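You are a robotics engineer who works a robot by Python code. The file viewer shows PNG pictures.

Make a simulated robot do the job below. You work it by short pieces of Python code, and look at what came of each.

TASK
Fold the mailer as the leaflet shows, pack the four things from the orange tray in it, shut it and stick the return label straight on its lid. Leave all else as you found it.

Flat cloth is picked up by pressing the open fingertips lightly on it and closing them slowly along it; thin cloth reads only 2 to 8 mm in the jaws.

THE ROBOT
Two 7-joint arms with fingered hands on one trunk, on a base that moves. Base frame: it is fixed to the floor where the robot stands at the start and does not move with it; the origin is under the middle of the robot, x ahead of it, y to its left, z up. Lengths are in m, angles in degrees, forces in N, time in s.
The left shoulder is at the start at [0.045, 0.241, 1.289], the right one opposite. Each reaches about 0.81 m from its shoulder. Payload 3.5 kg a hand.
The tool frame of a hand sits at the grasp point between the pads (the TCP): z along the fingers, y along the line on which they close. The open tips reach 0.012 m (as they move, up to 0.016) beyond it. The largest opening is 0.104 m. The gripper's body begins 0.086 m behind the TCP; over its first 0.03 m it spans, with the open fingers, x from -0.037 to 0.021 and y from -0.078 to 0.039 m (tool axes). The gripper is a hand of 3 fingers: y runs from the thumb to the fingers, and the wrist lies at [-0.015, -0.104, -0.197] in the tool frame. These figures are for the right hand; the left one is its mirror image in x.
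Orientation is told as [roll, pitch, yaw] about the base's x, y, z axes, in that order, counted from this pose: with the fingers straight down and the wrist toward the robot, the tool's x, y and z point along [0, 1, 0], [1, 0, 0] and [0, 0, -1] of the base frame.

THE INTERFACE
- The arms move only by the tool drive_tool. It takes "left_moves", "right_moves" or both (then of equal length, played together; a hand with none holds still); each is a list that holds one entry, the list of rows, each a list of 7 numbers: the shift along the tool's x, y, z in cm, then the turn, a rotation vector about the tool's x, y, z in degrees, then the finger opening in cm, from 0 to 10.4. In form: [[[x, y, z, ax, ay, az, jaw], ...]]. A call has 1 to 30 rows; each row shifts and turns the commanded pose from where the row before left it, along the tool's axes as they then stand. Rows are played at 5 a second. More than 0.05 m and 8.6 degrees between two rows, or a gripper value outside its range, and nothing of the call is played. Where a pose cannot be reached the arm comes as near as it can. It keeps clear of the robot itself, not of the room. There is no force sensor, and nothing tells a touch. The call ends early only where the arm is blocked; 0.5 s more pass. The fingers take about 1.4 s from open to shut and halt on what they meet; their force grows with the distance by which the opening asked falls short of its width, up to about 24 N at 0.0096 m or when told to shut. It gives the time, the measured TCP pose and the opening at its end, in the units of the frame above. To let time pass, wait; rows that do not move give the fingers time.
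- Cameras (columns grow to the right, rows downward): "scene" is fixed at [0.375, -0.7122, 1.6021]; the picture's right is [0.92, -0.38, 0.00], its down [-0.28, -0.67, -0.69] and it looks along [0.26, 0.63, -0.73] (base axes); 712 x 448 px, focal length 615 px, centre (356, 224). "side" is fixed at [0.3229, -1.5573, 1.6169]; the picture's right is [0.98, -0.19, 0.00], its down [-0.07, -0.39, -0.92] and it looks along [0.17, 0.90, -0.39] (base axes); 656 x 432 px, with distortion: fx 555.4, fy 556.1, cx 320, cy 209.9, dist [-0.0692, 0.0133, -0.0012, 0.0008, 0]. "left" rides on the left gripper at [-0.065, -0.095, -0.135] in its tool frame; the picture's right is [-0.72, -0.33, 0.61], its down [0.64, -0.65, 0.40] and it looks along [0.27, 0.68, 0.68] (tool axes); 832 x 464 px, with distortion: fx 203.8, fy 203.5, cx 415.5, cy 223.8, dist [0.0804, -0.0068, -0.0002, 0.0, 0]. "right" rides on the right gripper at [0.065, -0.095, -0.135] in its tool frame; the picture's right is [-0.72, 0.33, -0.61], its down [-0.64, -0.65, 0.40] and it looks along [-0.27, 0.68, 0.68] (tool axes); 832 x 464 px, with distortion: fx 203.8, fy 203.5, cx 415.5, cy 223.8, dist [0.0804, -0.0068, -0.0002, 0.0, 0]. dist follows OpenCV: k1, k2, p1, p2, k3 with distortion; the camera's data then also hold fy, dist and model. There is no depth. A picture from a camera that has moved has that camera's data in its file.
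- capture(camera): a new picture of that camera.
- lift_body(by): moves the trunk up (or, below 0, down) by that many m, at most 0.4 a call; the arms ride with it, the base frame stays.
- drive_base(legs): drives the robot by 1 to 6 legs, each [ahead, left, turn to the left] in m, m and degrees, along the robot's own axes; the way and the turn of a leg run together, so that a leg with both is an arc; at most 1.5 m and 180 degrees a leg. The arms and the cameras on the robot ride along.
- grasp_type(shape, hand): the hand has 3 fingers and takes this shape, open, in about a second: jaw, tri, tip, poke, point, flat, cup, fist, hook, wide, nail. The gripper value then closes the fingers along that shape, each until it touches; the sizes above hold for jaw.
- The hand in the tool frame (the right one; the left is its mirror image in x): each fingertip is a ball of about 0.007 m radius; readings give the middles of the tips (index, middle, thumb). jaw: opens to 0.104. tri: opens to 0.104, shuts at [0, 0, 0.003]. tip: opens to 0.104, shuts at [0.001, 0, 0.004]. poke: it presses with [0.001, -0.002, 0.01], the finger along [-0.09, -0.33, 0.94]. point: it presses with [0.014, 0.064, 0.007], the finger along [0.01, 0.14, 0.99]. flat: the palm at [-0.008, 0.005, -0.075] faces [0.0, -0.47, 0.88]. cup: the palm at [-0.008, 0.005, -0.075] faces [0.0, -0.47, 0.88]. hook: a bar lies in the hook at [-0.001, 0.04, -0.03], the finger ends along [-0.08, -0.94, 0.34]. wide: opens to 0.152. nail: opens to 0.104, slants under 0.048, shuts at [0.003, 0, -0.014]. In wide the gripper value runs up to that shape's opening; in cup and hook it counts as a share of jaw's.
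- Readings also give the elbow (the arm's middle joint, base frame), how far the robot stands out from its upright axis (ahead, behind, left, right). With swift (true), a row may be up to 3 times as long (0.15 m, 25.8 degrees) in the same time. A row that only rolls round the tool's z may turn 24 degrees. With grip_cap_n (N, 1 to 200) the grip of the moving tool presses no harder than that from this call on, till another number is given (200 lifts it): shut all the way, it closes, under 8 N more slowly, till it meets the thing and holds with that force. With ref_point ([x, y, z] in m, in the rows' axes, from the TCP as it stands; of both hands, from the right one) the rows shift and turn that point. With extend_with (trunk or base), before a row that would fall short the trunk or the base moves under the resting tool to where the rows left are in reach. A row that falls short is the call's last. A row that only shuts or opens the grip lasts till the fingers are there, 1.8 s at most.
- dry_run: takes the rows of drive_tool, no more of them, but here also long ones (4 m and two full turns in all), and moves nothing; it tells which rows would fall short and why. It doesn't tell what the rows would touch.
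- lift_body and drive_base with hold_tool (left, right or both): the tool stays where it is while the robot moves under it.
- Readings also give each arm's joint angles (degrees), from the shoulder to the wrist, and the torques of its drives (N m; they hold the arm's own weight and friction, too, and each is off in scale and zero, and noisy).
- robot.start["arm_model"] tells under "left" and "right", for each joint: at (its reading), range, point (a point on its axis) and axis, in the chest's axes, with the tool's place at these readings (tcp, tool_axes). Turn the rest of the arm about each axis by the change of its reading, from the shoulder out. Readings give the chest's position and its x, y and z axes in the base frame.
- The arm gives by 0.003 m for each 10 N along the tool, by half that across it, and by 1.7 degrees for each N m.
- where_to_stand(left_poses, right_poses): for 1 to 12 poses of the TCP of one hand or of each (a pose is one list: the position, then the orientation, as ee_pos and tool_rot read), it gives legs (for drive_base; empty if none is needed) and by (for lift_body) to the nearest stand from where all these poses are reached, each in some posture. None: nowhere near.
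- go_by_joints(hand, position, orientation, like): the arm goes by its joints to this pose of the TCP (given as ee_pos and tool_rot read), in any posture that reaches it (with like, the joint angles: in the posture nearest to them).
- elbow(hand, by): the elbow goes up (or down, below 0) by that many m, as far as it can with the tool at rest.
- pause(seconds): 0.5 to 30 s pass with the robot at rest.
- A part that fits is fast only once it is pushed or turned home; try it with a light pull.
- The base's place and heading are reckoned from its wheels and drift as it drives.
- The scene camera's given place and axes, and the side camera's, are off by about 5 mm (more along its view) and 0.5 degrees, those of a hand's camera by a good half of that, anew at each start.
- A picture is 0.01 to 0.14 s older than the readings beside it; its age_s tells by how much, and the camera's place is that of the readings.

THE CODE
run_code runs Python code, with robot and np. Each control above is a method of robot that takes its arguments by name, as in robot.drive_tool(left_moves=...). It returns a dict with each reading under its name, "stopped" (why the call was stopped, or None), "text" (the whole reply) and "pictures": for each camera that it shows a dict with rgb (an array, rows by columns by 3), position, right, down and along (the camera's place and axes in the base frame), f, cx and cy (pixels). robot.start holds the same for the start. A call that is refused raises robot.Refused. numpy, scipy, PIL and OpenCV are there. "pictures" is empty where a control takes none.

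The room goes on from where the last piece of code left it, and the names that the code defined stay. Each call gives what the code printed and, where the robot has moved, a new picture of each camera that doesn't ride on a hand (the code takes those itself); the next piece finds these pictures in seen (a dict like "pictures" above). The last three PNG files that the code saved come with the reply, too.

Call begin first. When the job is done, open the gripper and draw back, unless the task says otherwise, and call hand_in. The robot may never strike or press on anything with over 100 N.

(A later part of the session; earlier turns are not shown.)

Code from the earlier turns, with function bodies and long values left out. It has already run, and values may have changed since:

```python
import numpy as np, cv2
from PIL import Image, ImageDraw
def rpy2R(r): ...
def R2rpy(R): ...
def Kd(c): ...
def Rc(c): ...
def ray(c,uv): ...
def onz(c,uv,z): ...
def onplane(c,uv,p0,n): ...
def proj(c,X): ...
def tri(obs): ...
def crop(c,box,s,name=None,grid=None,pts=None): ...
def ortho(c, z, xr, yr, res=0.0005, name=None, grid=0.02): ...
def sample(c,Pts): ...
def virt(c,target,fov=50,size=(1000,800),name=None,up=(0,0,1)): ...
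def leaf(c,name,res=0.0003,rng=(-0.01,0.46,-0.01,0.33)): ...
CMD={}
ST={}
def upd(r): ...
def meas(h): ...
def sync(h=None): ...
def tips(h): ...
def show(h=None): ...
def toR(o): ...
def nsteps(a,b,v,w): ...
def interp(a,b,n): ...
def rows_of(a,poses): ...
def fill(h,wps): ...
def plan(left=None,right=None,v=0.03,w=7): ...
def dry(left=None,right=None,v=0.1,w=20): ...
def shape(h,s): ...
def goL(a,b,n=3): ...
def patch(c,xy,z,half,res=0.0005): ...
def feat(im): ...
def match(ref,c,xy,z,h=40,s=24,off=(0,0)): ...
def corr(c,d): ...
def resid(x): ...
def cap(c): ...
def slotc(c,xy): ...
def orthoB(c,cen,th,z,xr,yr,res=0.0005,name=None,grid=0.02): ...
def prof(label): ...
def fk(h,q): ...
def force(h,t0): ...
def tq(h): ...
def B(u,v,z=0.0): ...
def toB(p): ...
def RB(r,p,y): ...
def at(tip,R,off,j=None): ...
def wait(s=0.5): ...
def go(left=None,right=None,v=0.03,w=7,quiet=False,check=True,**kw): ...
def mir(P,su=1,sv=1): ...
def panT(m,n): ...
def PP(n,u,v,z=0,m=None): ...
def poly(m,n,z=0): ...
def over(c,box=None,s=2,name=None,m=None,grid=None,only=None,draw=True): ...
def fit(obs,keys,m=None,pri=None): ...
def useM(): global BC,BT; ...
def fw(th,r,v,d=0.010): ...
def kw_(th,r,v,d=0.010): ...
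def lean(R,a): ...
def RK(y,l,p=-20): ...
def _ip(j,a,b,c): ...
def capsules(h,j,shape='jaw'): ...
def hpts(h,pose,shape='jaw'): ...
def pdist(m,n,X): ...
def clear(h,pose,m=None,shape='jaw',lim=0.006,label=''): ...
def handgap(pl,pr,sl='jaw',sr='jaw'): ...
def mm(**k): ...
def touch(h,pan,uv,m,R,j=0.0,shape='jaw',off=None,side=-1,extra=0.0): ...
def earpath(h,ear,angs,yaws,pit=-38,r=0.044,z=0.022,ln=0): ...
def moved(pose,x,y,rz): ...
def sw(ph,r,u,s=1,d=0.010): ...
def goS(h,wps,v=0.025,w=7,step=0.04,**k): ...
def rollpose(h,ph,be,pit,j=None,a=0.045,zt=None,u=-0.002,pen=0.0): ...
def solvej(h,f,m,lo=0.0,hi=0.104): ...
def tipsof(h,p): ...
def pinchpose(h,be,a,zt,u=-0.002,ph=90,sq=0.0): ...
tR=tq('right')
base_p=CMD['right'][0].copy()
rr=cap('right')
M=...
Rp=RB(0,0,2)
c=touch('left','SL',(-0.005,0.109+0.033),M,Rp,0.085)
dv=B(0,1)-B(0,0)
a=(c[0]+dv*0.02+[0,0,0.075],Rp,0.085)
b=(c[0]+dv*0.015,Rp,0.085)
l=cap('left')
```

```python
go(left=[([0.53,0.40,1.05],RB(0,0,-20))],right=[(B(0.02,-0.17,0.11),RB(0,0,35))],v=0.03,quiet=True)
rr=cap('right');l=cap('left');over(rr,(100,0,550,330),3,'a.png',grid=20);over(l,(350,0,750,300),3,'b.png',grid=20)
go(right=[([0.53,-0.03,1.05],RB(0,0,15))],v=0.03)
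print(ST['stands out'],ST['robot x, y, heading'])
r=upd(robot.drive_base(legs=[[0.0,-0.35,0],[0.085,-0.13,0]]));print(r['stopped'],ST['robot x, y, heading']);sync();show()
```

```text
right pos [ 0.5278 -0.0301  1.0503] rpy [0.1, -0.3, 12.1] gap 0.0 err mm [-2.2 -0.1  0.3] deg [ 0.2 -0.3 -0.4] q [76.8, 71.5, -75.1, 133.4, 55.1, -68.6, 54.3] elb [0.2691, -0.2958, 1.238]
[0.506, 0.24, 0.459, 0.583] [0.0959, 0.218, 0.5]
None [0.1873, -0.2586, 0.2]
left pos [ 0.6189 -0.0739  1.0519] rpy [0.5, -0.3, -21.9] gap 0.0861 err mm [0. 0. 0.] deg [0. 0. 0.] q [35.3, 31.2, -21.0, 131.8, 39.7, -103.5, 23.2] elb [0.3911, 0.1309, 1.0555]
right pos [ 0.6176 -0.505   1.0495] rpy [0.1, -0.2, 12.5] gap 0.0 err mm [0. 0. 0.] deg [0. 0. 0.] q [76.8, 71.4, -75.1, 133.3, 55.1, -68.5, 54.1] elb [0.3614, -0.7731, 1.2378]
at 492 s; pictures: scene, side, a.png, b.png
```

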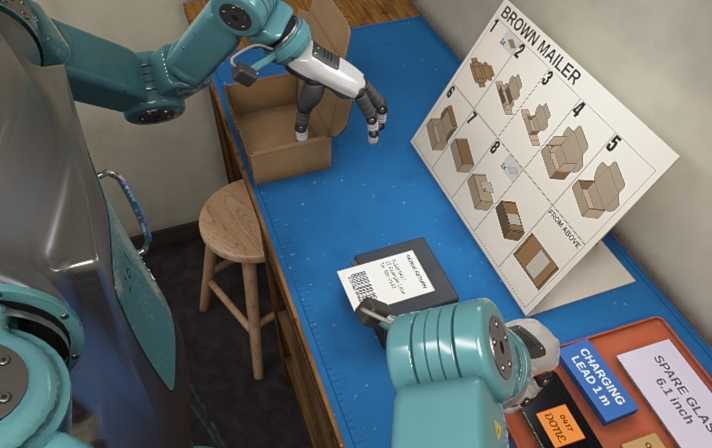

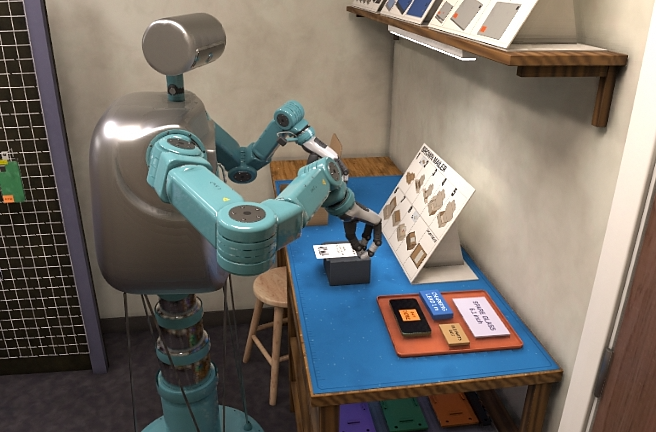

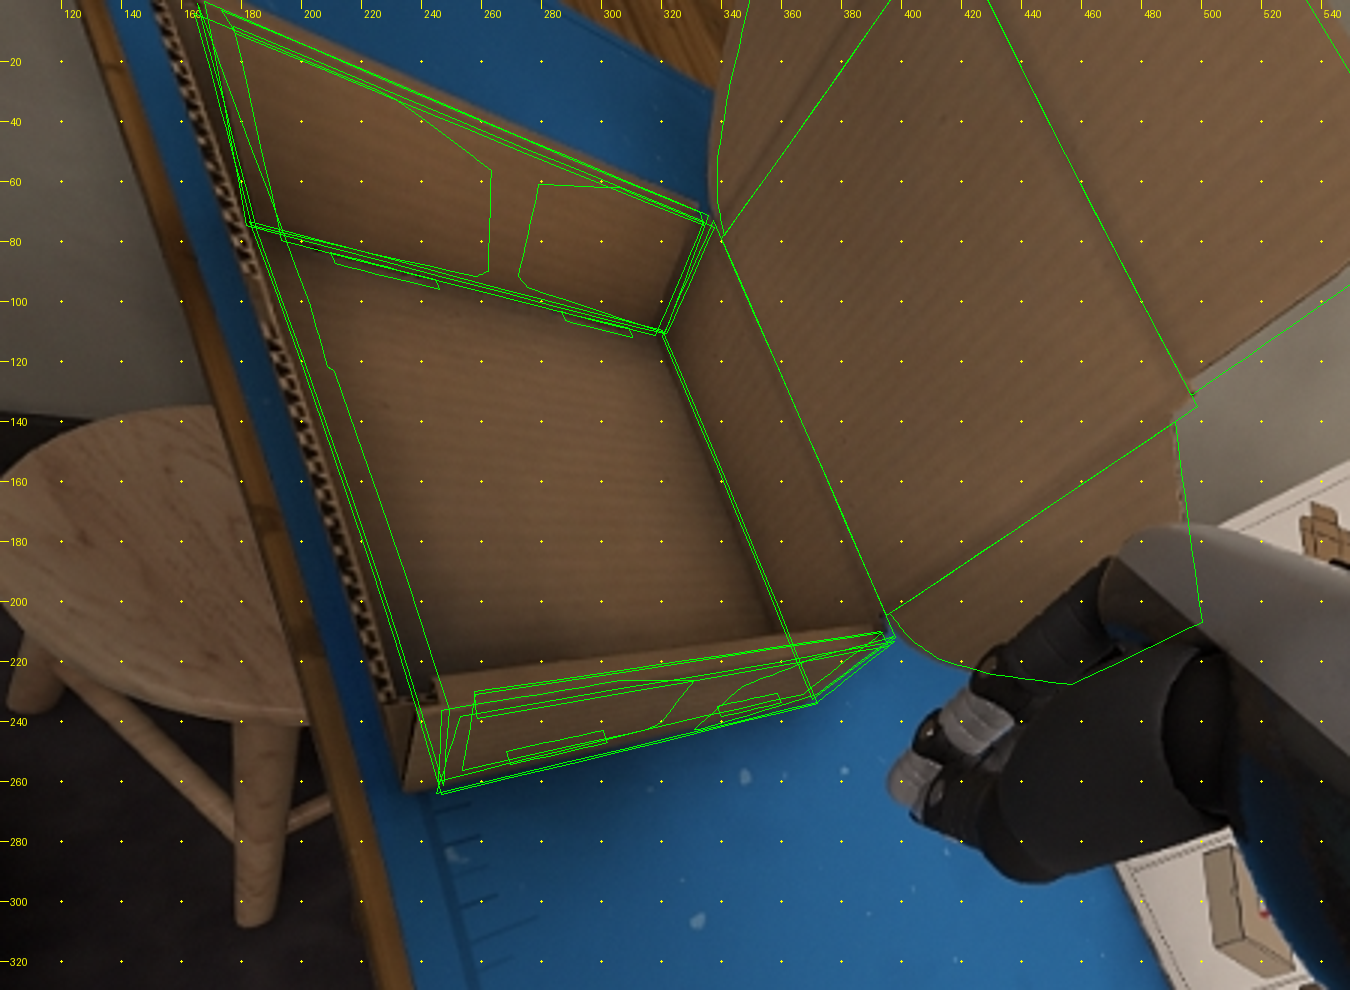

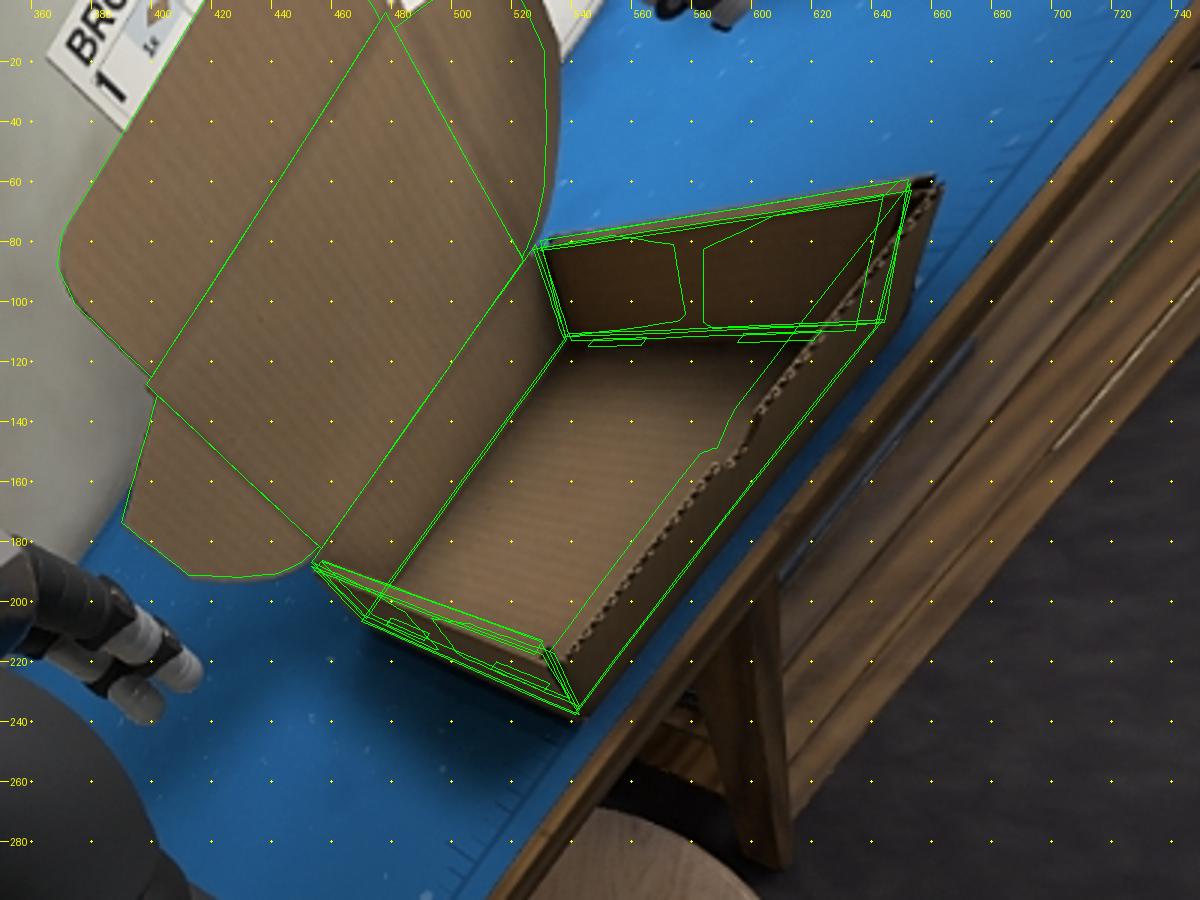

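```python
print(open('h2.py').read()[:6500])
cr=cap('right');cs=cap('scene')
Image.fromarray(cr['rgb']).resize((1664,928),Image.BICUBIC).save('a.png')
Image.fromarray(cs['rgb']).resize((1424,896),Image.BICUBIC).save('b.png')
ortho(cr,0.865,(0.62,1.05),(-0.70,-0.32),0.0005,'c.png')
```

```text
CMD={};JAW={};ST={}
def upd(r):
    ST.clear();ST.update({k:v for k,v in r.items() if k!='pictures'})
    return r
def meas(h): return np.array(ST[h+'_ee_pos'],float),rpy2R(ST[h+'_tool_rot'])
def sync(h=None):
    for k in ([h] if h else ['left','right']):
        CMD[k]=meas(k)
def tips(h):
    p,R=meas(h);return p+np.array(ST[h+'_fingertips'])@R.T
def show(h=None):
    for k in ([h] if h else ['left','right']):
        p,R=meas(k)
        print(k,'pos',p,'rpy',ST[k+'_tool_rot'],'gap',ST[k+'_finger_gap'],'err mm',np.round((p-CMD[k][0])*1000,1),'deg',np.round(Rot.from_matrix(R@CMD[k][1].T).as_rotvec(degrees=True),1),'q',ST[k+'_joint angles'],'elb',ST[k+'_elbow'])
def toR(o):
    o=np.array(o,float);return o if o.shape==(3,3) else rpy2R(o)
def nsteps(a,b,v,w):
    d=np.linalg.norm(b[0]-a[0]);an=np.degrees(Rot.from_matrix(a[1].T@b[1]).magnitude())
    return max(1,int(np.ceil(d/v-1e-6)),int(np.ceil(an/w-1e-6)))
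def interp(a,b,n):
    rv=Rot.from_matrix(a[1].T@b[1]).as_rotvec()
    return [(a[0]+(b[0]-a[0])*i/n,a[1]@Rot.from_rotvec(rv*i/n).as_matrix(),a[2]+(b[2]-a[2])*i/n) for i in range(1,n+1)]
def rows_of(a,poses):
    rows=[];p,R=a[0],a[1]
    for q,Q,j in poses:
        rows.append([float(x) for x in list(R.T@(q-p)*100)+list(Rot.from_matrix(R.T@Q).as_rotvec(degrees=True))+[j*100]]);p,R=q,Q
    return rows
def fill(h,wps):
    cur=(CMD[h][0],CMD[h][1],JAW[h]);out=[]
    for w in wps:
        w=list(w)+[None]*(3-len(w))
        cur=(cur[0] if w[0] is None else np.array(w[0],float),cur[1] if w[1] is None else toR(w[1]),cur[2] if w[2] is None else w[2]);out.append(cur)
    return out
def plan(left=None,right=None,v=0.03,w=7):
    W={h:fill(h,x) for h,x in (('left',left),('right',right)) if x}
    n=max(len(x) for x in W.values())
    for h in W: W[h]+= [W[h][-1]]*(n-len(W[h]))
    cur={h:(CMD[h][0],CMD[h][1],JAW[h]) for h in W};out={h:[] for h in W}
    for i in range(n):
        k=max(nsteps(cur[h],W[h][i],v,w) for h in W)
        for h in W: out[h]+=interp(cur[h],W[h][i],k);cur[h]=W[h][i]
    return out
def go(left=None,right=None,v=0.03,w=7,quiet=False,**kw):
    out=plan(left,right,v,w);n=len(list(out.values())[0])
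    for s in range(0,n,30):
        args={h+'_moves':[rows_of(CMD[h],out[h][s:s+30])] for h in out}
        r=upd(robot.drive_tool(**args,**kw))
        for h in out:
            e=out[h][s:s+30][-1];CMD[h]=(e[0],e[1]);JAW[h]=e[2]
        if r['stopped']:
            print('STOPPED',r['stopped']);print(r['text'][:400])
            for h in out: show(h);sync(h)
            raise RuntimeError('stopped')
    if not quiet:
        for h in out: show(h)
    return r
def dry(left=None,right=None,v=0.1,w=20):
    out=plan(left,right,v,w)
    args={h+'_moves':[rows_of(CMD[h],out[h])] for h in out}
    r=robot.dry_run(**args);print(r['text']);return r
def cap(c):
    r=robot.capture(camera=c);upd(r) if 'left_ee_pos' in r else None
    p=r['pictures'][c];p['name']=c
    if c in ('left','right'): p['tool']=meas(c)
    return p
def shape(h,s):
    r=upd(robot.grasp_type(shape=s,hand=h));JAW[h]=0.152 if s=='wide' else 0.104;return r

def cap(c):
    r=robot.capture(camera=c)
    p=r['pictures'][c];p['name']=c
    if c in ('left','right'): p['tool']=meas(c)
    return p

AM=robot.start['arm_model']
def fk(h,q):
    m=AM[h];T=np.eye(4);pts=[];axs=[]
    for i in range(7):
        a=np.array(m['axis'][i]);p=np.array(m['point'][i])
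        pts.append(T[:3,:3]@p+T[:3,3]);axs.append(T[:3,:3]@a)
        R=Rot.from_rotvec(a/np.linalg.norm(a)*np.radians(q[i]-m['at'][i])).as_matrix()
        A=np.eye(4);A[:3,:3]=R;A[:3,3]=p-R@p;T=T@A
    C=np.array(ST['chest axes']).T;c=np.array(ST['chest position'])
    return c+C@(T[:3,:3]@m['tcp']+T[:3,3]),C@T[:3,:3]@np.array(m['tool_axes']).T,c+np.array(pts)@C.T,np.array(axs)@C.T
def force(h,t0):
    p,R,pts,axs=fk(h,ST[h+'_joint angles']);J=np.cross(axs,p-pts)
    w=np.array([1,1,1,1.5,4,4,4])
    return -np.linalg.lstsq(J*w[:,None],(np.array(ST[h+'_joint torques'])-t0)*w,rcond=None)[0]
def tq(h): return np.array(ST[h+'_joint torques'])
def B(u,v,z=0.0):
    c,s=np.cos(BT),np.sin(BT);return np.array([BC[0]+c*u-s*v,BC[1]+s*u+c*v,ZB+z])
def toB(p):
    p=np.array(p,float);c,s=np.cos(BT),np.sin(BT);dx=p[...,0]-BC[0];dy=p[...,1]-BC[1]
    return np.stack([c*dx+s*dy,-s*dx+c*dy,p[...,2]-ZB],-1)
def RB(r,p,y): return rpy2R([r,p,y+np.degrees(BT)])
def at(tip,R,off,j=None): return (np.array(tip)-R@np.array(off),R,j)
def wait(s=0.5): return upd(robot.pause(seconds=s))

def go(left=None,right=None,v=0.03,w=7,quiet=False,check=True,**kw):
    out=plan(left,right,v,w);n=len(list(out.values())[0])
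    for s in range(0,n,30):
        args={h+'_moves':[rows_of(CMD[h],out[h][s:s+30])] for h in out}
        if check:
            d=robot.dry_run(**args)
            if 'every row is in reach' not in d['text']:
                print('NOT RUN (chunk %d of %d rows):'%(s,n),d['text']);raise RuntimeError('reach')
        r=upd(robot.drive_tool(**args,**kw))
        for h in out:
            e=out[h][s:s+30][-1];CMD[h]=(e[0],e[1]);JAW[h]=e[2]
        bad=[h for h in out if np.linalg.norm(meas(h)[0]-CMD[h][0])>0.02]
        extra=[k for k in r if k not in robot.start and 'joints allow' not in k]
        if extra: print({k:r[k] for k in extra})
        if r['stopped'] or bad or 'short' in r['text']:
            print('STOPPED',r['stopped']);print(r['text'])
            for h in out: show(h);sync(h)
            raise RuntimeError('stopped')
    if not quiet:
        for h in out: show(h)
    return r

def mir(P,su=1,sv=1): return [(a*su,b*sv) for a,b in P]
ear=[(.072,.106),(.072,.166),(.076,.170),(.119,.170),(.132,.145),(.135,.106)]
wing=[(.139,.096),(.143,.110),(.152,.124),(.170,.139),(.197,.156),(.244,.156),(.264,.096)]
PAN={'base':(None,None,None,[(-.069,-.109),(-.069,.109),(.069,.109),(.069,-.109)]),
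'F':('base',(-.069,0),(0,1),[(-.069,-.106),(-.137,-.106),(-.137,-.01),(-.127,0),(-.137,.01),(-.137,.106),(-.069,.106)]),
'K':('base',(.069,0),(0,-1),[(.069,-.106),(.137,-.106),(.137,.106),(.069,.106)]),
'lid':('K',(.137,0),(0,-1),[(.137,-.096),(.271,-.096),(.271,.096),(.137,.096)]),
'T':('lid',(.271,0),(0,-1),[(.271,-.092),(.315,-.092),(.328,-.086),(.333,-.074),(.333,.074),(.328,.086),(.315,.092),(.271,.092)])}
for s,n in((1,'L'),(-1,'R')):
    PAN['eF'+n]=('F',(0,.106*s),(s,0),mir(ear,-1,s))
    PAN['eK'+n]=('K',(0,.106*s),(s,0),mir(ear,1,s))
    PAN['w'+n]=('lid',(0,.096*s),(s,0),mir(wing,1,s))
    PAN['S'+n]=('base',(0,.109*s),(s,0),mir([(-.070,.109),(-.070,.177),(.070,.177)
at 492 s; pictures: a.png, b.png, c.png
```

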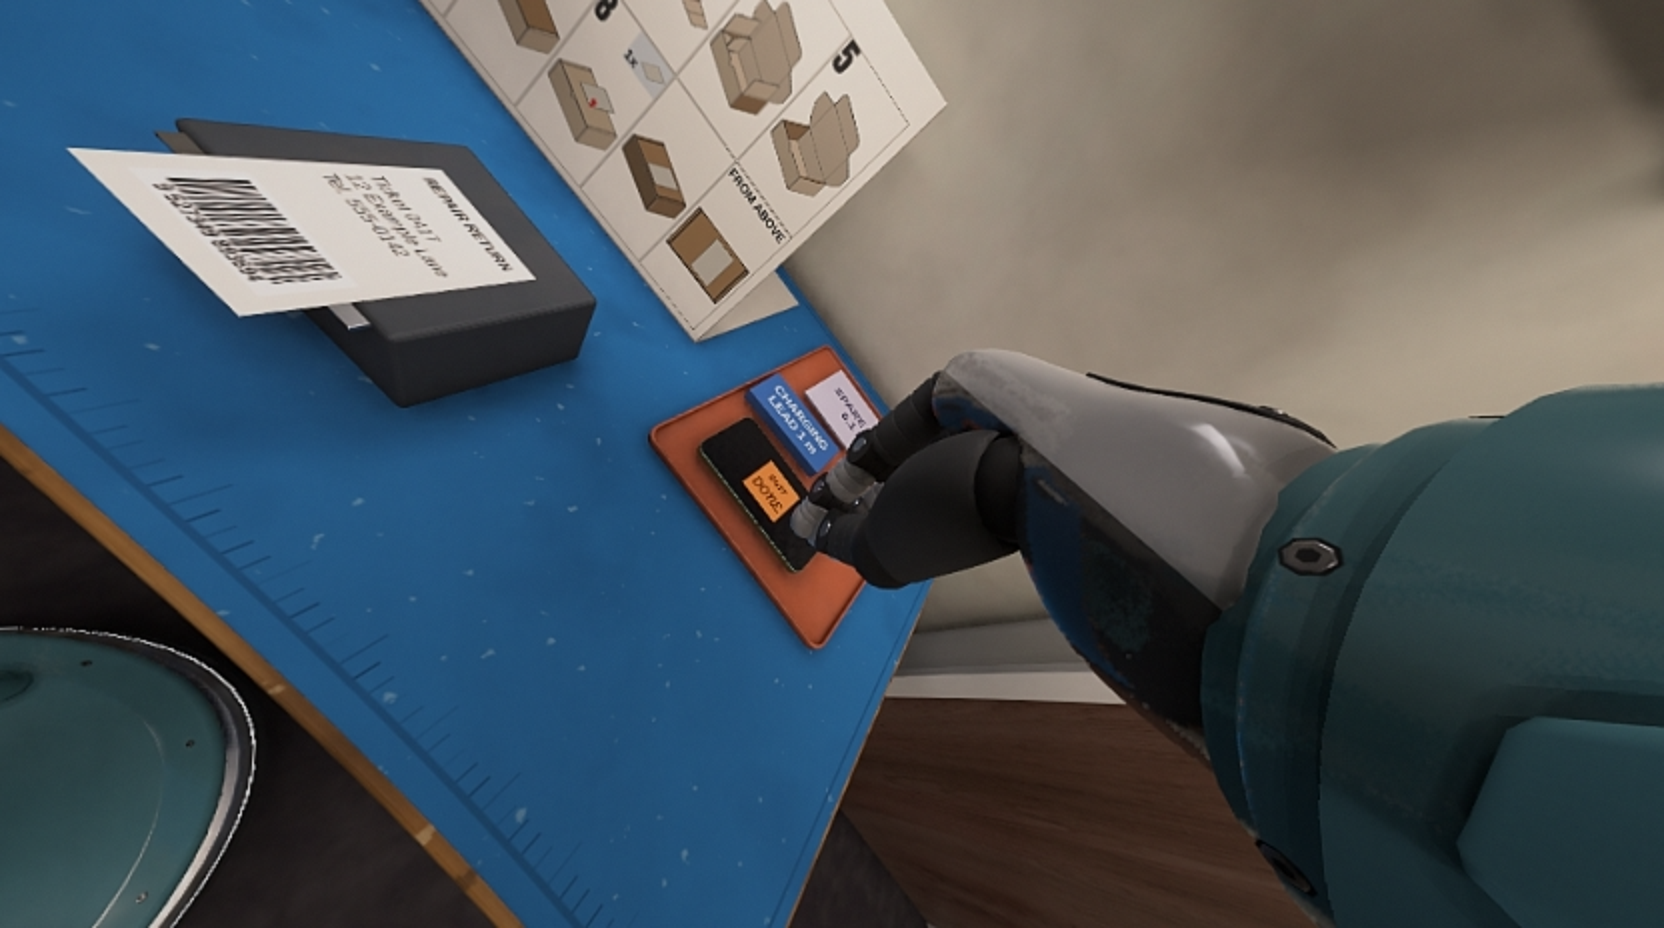

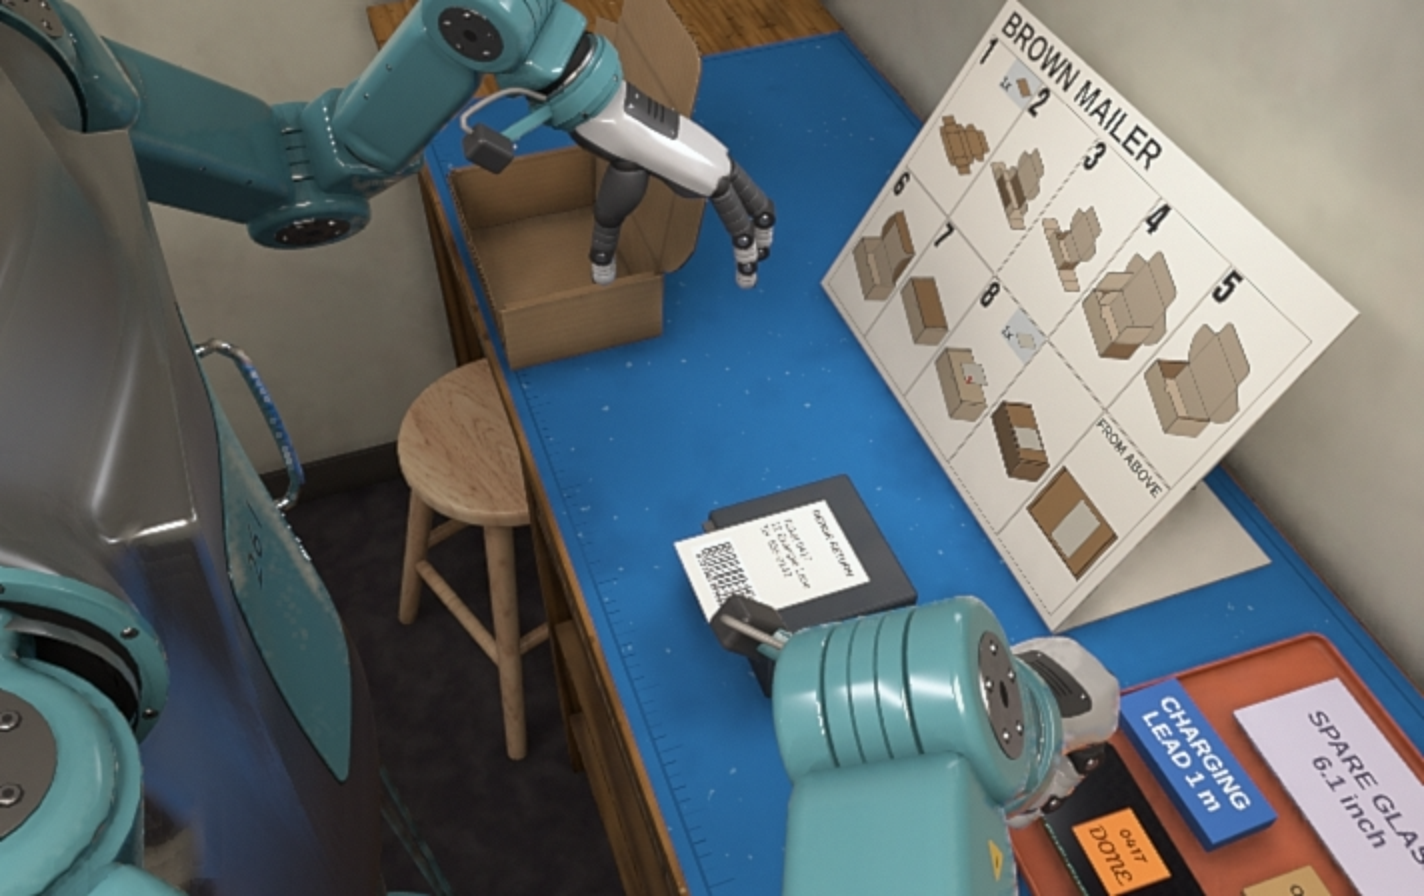

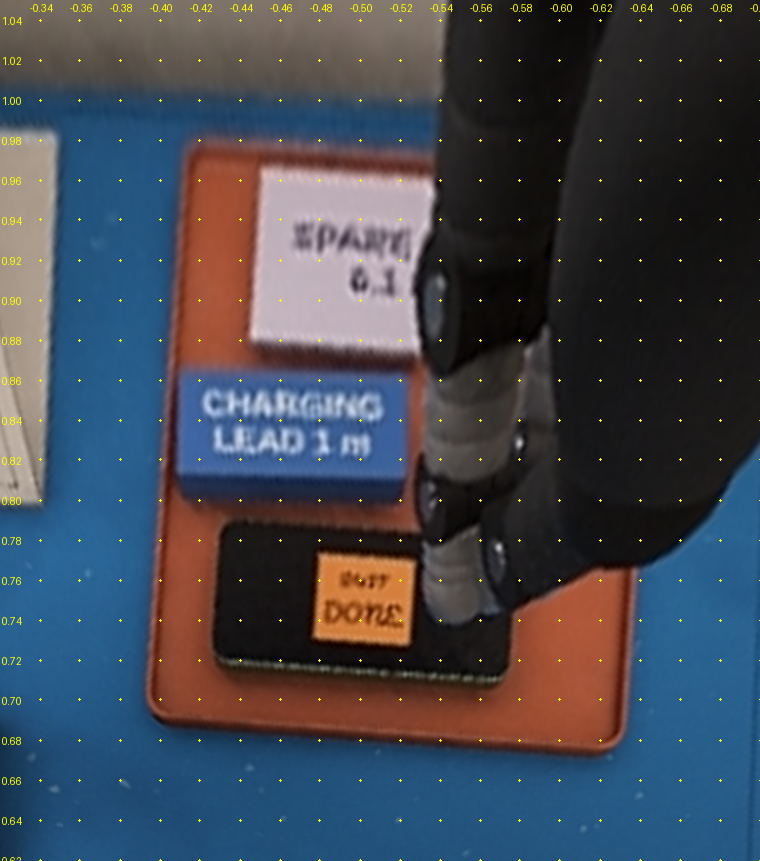

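```python
sync()
go(right=[((0.70,-0.62,1.10),(0,0,0),0.0)],left=[((0.60,-0.05,1.17),None,None)])
r=upd(robot.lift_body(by=-0.12));sync();print(r['text'])
go(right=[((0.76,-0.64,0.95),(0,0,0),0.0)])
c1=cap('right')
go(right=[((0.90,-0.66,0.95),(0,0,0),0.0)])
c2=cap('right')
ortho(c1,0.862,(0.66,1.02),(-0.68,-0.36),0.0004,'a.png')
ortho(c2,0.862,(0.66,1.02),(-0.68,-0.36),0.0004,'b.png')
Image.fromarray(c2['rgb']).resize((1664,928),Image.BICUBIC).save('c.png')
```

```text
left pos [ 0.599  -0.0505  1.1688] rpy [0.4, -0.5, -21.9] gap 0.0861 err mm [-1.  -0.5 -1.2] deg [-0.2 -0.1 -0. ] q [63.4, 47.2, -28.4, 132.4, 68.3, -105.4, 39.4] elb [0.4319, 0.1968, 1.1779]
right pos [ 0.6998 -0.6204  1.1015] rpy [0.0, -0.1, 0.0] gap 0.0 err mm [-0.2 -0.4  1.5] deg [ 0.  -0.1 -0. ] q [83.2, 72.6, -70.9, 109.8, 66.7, -69.3, 39.4] elb [0.3535, -0.7754, 1.2541]
time_s: 496.0
left_ee_pos: [0.5977, -0.0495, 1.0525]
left_tool_rot: [0.5, -0.5, -22.0]
left_finger_gap: 0.0861
left_shape: jaw
left_fingertips: [[-0.0055, 0.0485, 0.0045], [0.0109, 0.0496, 0.0033], [-0.0002, -0.0514, 0.0029]]
left_joint angles: [70.7, 51.8, -28.6, 139.2, 73.8, -104.7, 45.6]
left_joint torques: [7.17, 3.11, 3.87, -2.13, -0.6, 0.41, 0.06]
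left_elbow: [0.4504, 0.2122, 1.0705]
right_ee_pos: [0.6993, -0.6196, 0.9824]
right_tool_rot: [0.1, -0.1, 0.0]
right_finger_gap: 0.0
right_shape: jaw
right_fingertips: [[0.0053, 0.0005, 0.0029], [-0.0127, 0.0009, 0.0029], [-0.0026, 0.0003, -0.0003]]
right_joint angles: [61.2, 73.4, -38.4, 117.4, 63.9, -77.5, 38.2]
right_joint torques: [5.79, 6.31, 6.03, 0.57, -0.13, 0.48, 0.03]
right_elbow: [0.3685, -0.7812, 1.0981]
trunk travel left (down, up): [-0.244, 0.51]
robot x, y, heading: [0.1875, -0.259, 0.2]
stands out: [0.552, 0.24, 0.542, 0.597]
chest position: [0.2519, -0.2578, 1.1508]
chest axes: [[0.9843, 0.0071, -0.1762], [-0.0072, 1.0, 0.0], [0.1762, 0.0013, 0.9844]]
right pos [ 0.7594 -0.6394  0.948 ] rpy [0.1, 0.0, 0.1] gap 0.0 err mm [-0.6  0.6 -2. ] deg [0.1 0.  0.1] q [62.4, 64.1, -41.1, 101.2, 59.4, -73.6, 28.7] elb [0.4058, -0.7584, 1.0736]
right pos [ 0.8998 -0.659   0.9461] rpy [0.1, 0.0, 0.2] gap 0.0 err mm [-0.2  1.  -3.9] deg [0.1 0.  0.2] q [82.4, 37.1, -44.6, 49.2, 54.6, -67.9, 2.2] elb [0.5215, -0.6633, 1.0864]
at 499 s; pictures: scene, side, a.png, b.png, c.png
```

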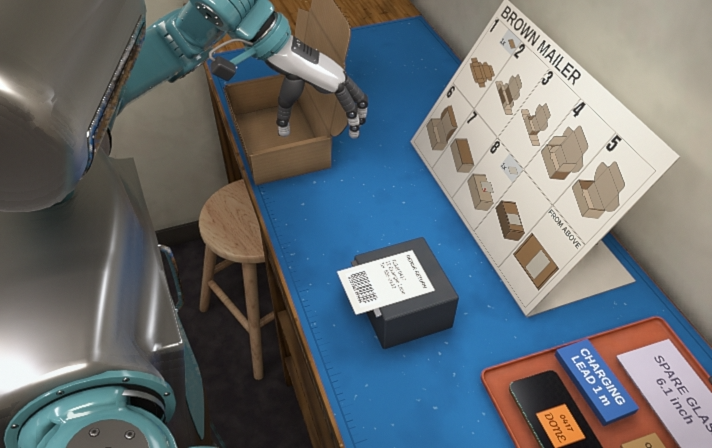

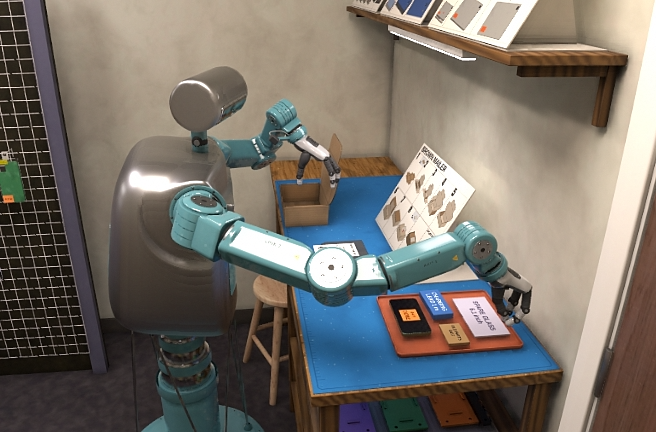

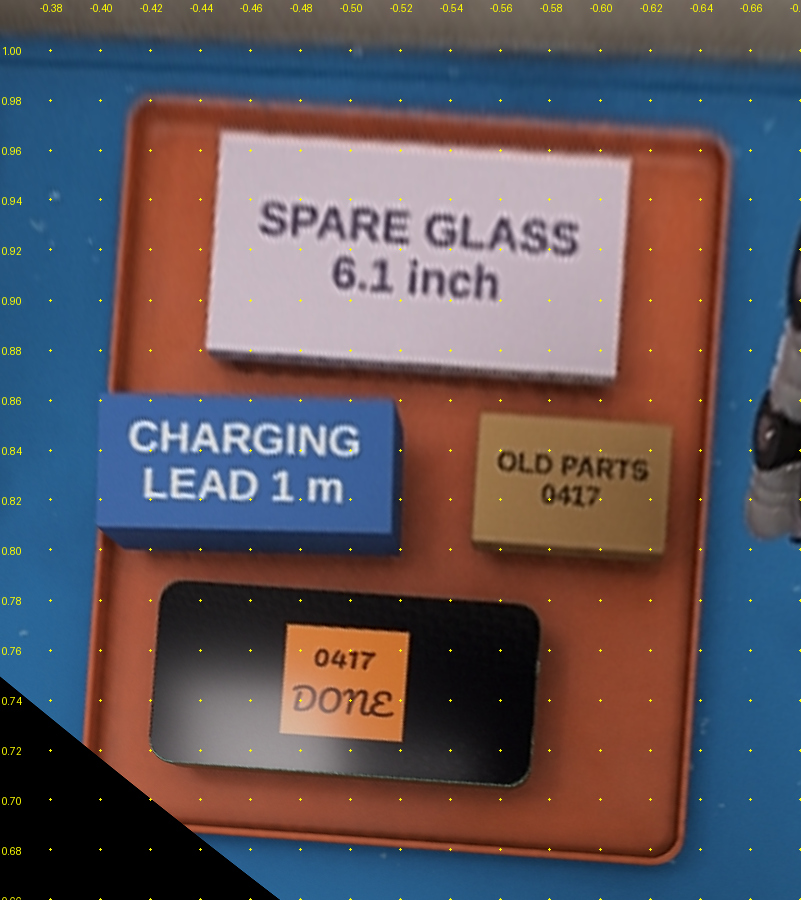

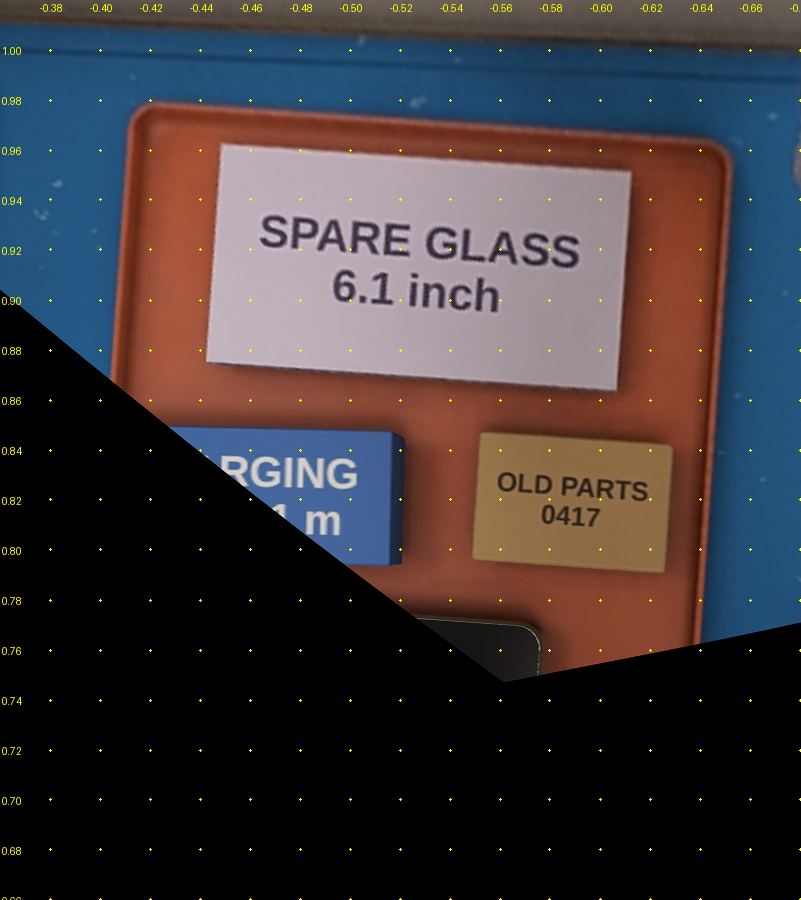

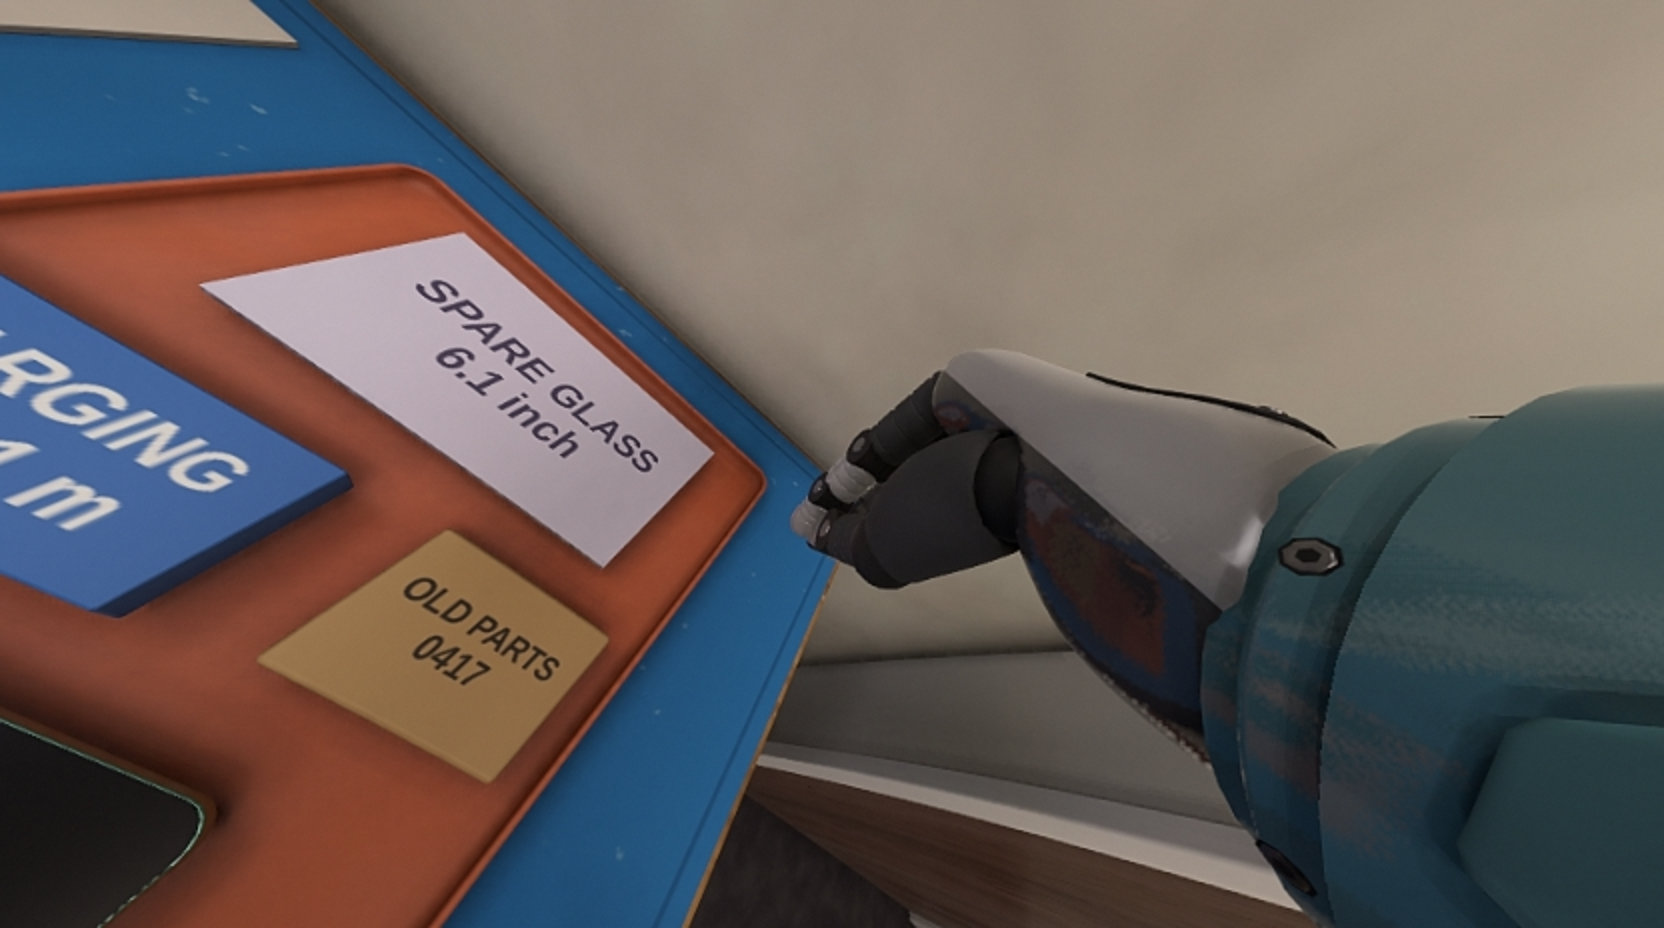

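```python
def o2p(c,uv,z=0.862,x1=1.02,y1=-0.36,res=0.0004): return proj(c,np.array([x1-uv[1]*res,y1-uv[0]*res,z]))
def t2(a,b): 
    X,e=tri([(c1,o2p(c1,a)),(c2,o2p(c2,b))]);return np.round(X,4)
for n,A,Bq in (('glass',[(220,130),(631,158),(616,378),(206,350)],[(221,143),(631,171),(617,390),(206,362)]),
  ('tan',[(481,412),(672,425),(665,553),(472,540)],[(481,432),(672,445),(665,572),(472,559)]),
  ('blue',[(394,400),(391,533),(403,555)],[(392,432),(389,565),(402,563)]),
  ('phone',[(480,600)],[(480,620)]),
  ('rim',[(440,112)],[(440,119)]),('matline',[(440,71)],[(440,65)])):
    print(n,[t2(a,b) for a,b in zip(A,Bq)])
print(c1['position'],c2['position'])
ortho(c1,0.87,(0.68,0.90),(-0.66,-0.39),0.00025,'a.png',0.01)
ortho(c2,0.87,(0.80,1.02),(-0.66,-0.39),0.00025,'b.png',0.01)
```

```text
glass [array([ 0.958 , -0.4525,  0.869 ]), array([ 0.9465, -0.6114,  0.8698]), array([ 0.8621, -0.6059,  0.8692]), array([ 0.873 , -0.4469,  0.869 ])]
tan [array([ 0.8449, -0.5541,  0.8737]), array([ 0.8399, -0.6264,  0.874 ]), array([ 0.7918, -0.6239,  0.8734]), array([ 0.7968, -0.5506,  0.8733])]
blue [array([ 0.8436, -0.5228,  0.8804]), array([ 0.7947, -0.5217,  0.8805]), array([ 0.795 , -0.5225,  0.867 ])]
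phone [array([ 0.7737, -0.5537,  0.8739])]
rim [array([ 0.9694, -0.5369,  0.866 ])]
matline [array([ 0.9971, -0.5352,  0.8583])]
[ 0.6635 -0.5743  1.0848] [ 0.8025 -0.5948  1.0847]
at 499 s; pictures: a.png, b.png
```

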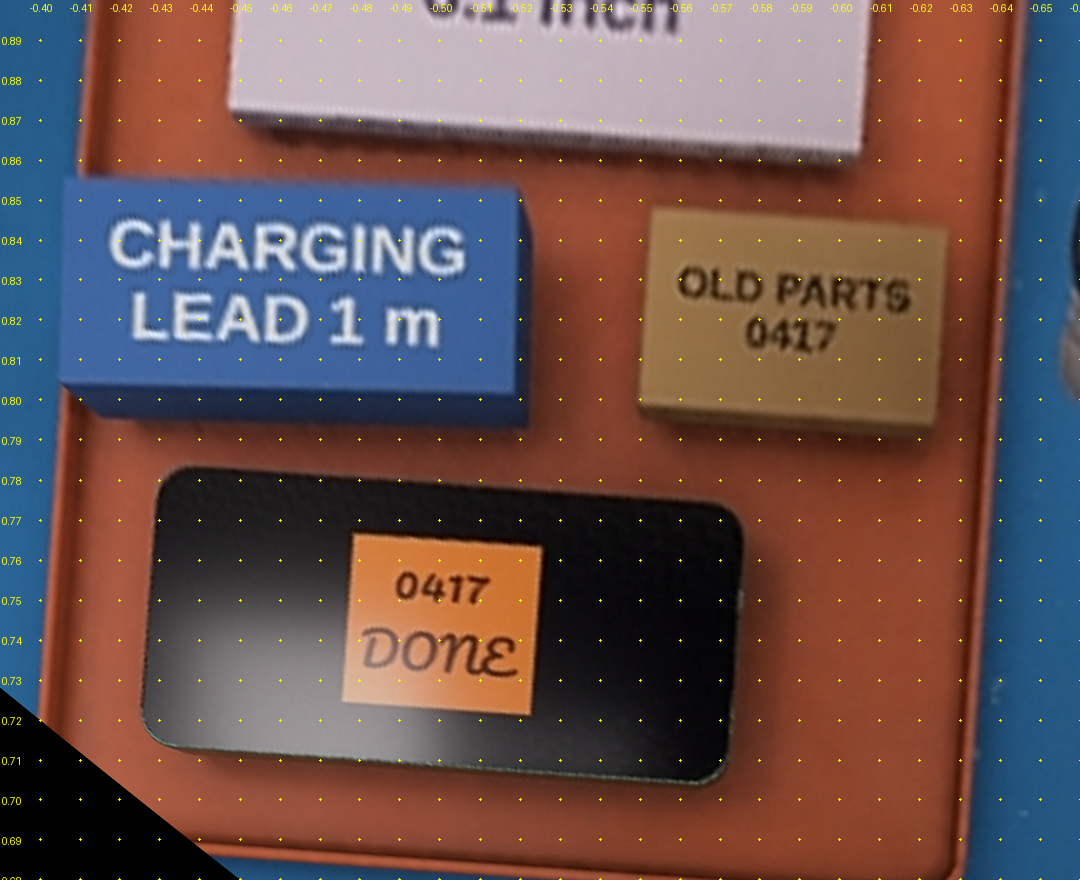

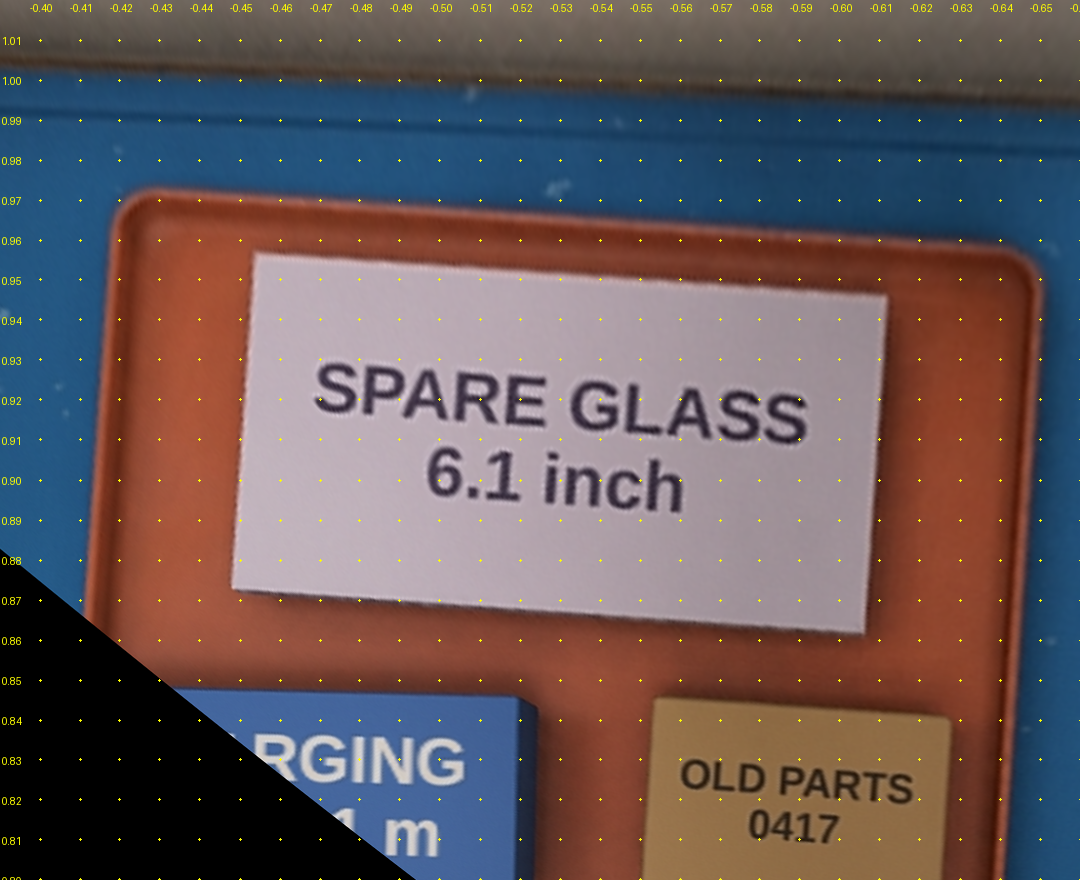

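```python
r=robot.where_to_stand(right_poses=[[0.59,0.165,0.87,0,0,-3],[0.59,0.165,1.05,0,0,-3],[0.59,0.21,0.89,0,0,-3]]);print(r['text'])
G=np.array([0.910,-0.529]);RG=rpy2R([0,0,-4])
go(right=[((0.90,-0.62,0.97),(0,0,0),0.0),((G[0],G[1],0.95),RG,0.094),((G[0],G[1],0.89),RG,0.094)])
wait(0.8);show('right');print(tips('right'))
c3=cap('right')
crop(c3,(180,60,620,400),3,'a.png',pts=[proj(c3,t) for t in tips('right')])
cs=cap('scene');cd=cap('side')
crop(cd,(420,260,560,370),8,'b.png')
crop(cs,(500,250,712,448),5,'c.png')
```

```text
legs: [[0.0, 0.3, 0.0]]
by: 0.0
right pos [ 0.9097 -0.5287  0.8877] rpy [0.0, 0.2, -3.9] gap 0.0922 err mm [-0.3  0.3 -2.3] deg [0.  0.2 0.1] q [76.7, 26.6, -51.3, 56.8, 41.4, -66.2, 26.4] elb [0.5378, -0.6111, 1.0532]
right pos [ 0.9097 -0.5289  0.8881] rpy [0.0, 0.2, -3.9] gap 0.0928 err mm [-0.3  0.1 -1.9] deg [0.  0.2 0.1] q [76.7, 26.7, -51.3, 56.8, 41.4, -66.2, 26.4] elb [0.5378, -0.6111, 1.0532]
[[ 0.964  -0.5262  0.884 ]
 [ 0.9626 -0.5435  0.8839]
 [ 0.8546 -0.5248  0.8849]]
at 502 s; pictures: scene, side, a.png, b.png, c.png
```

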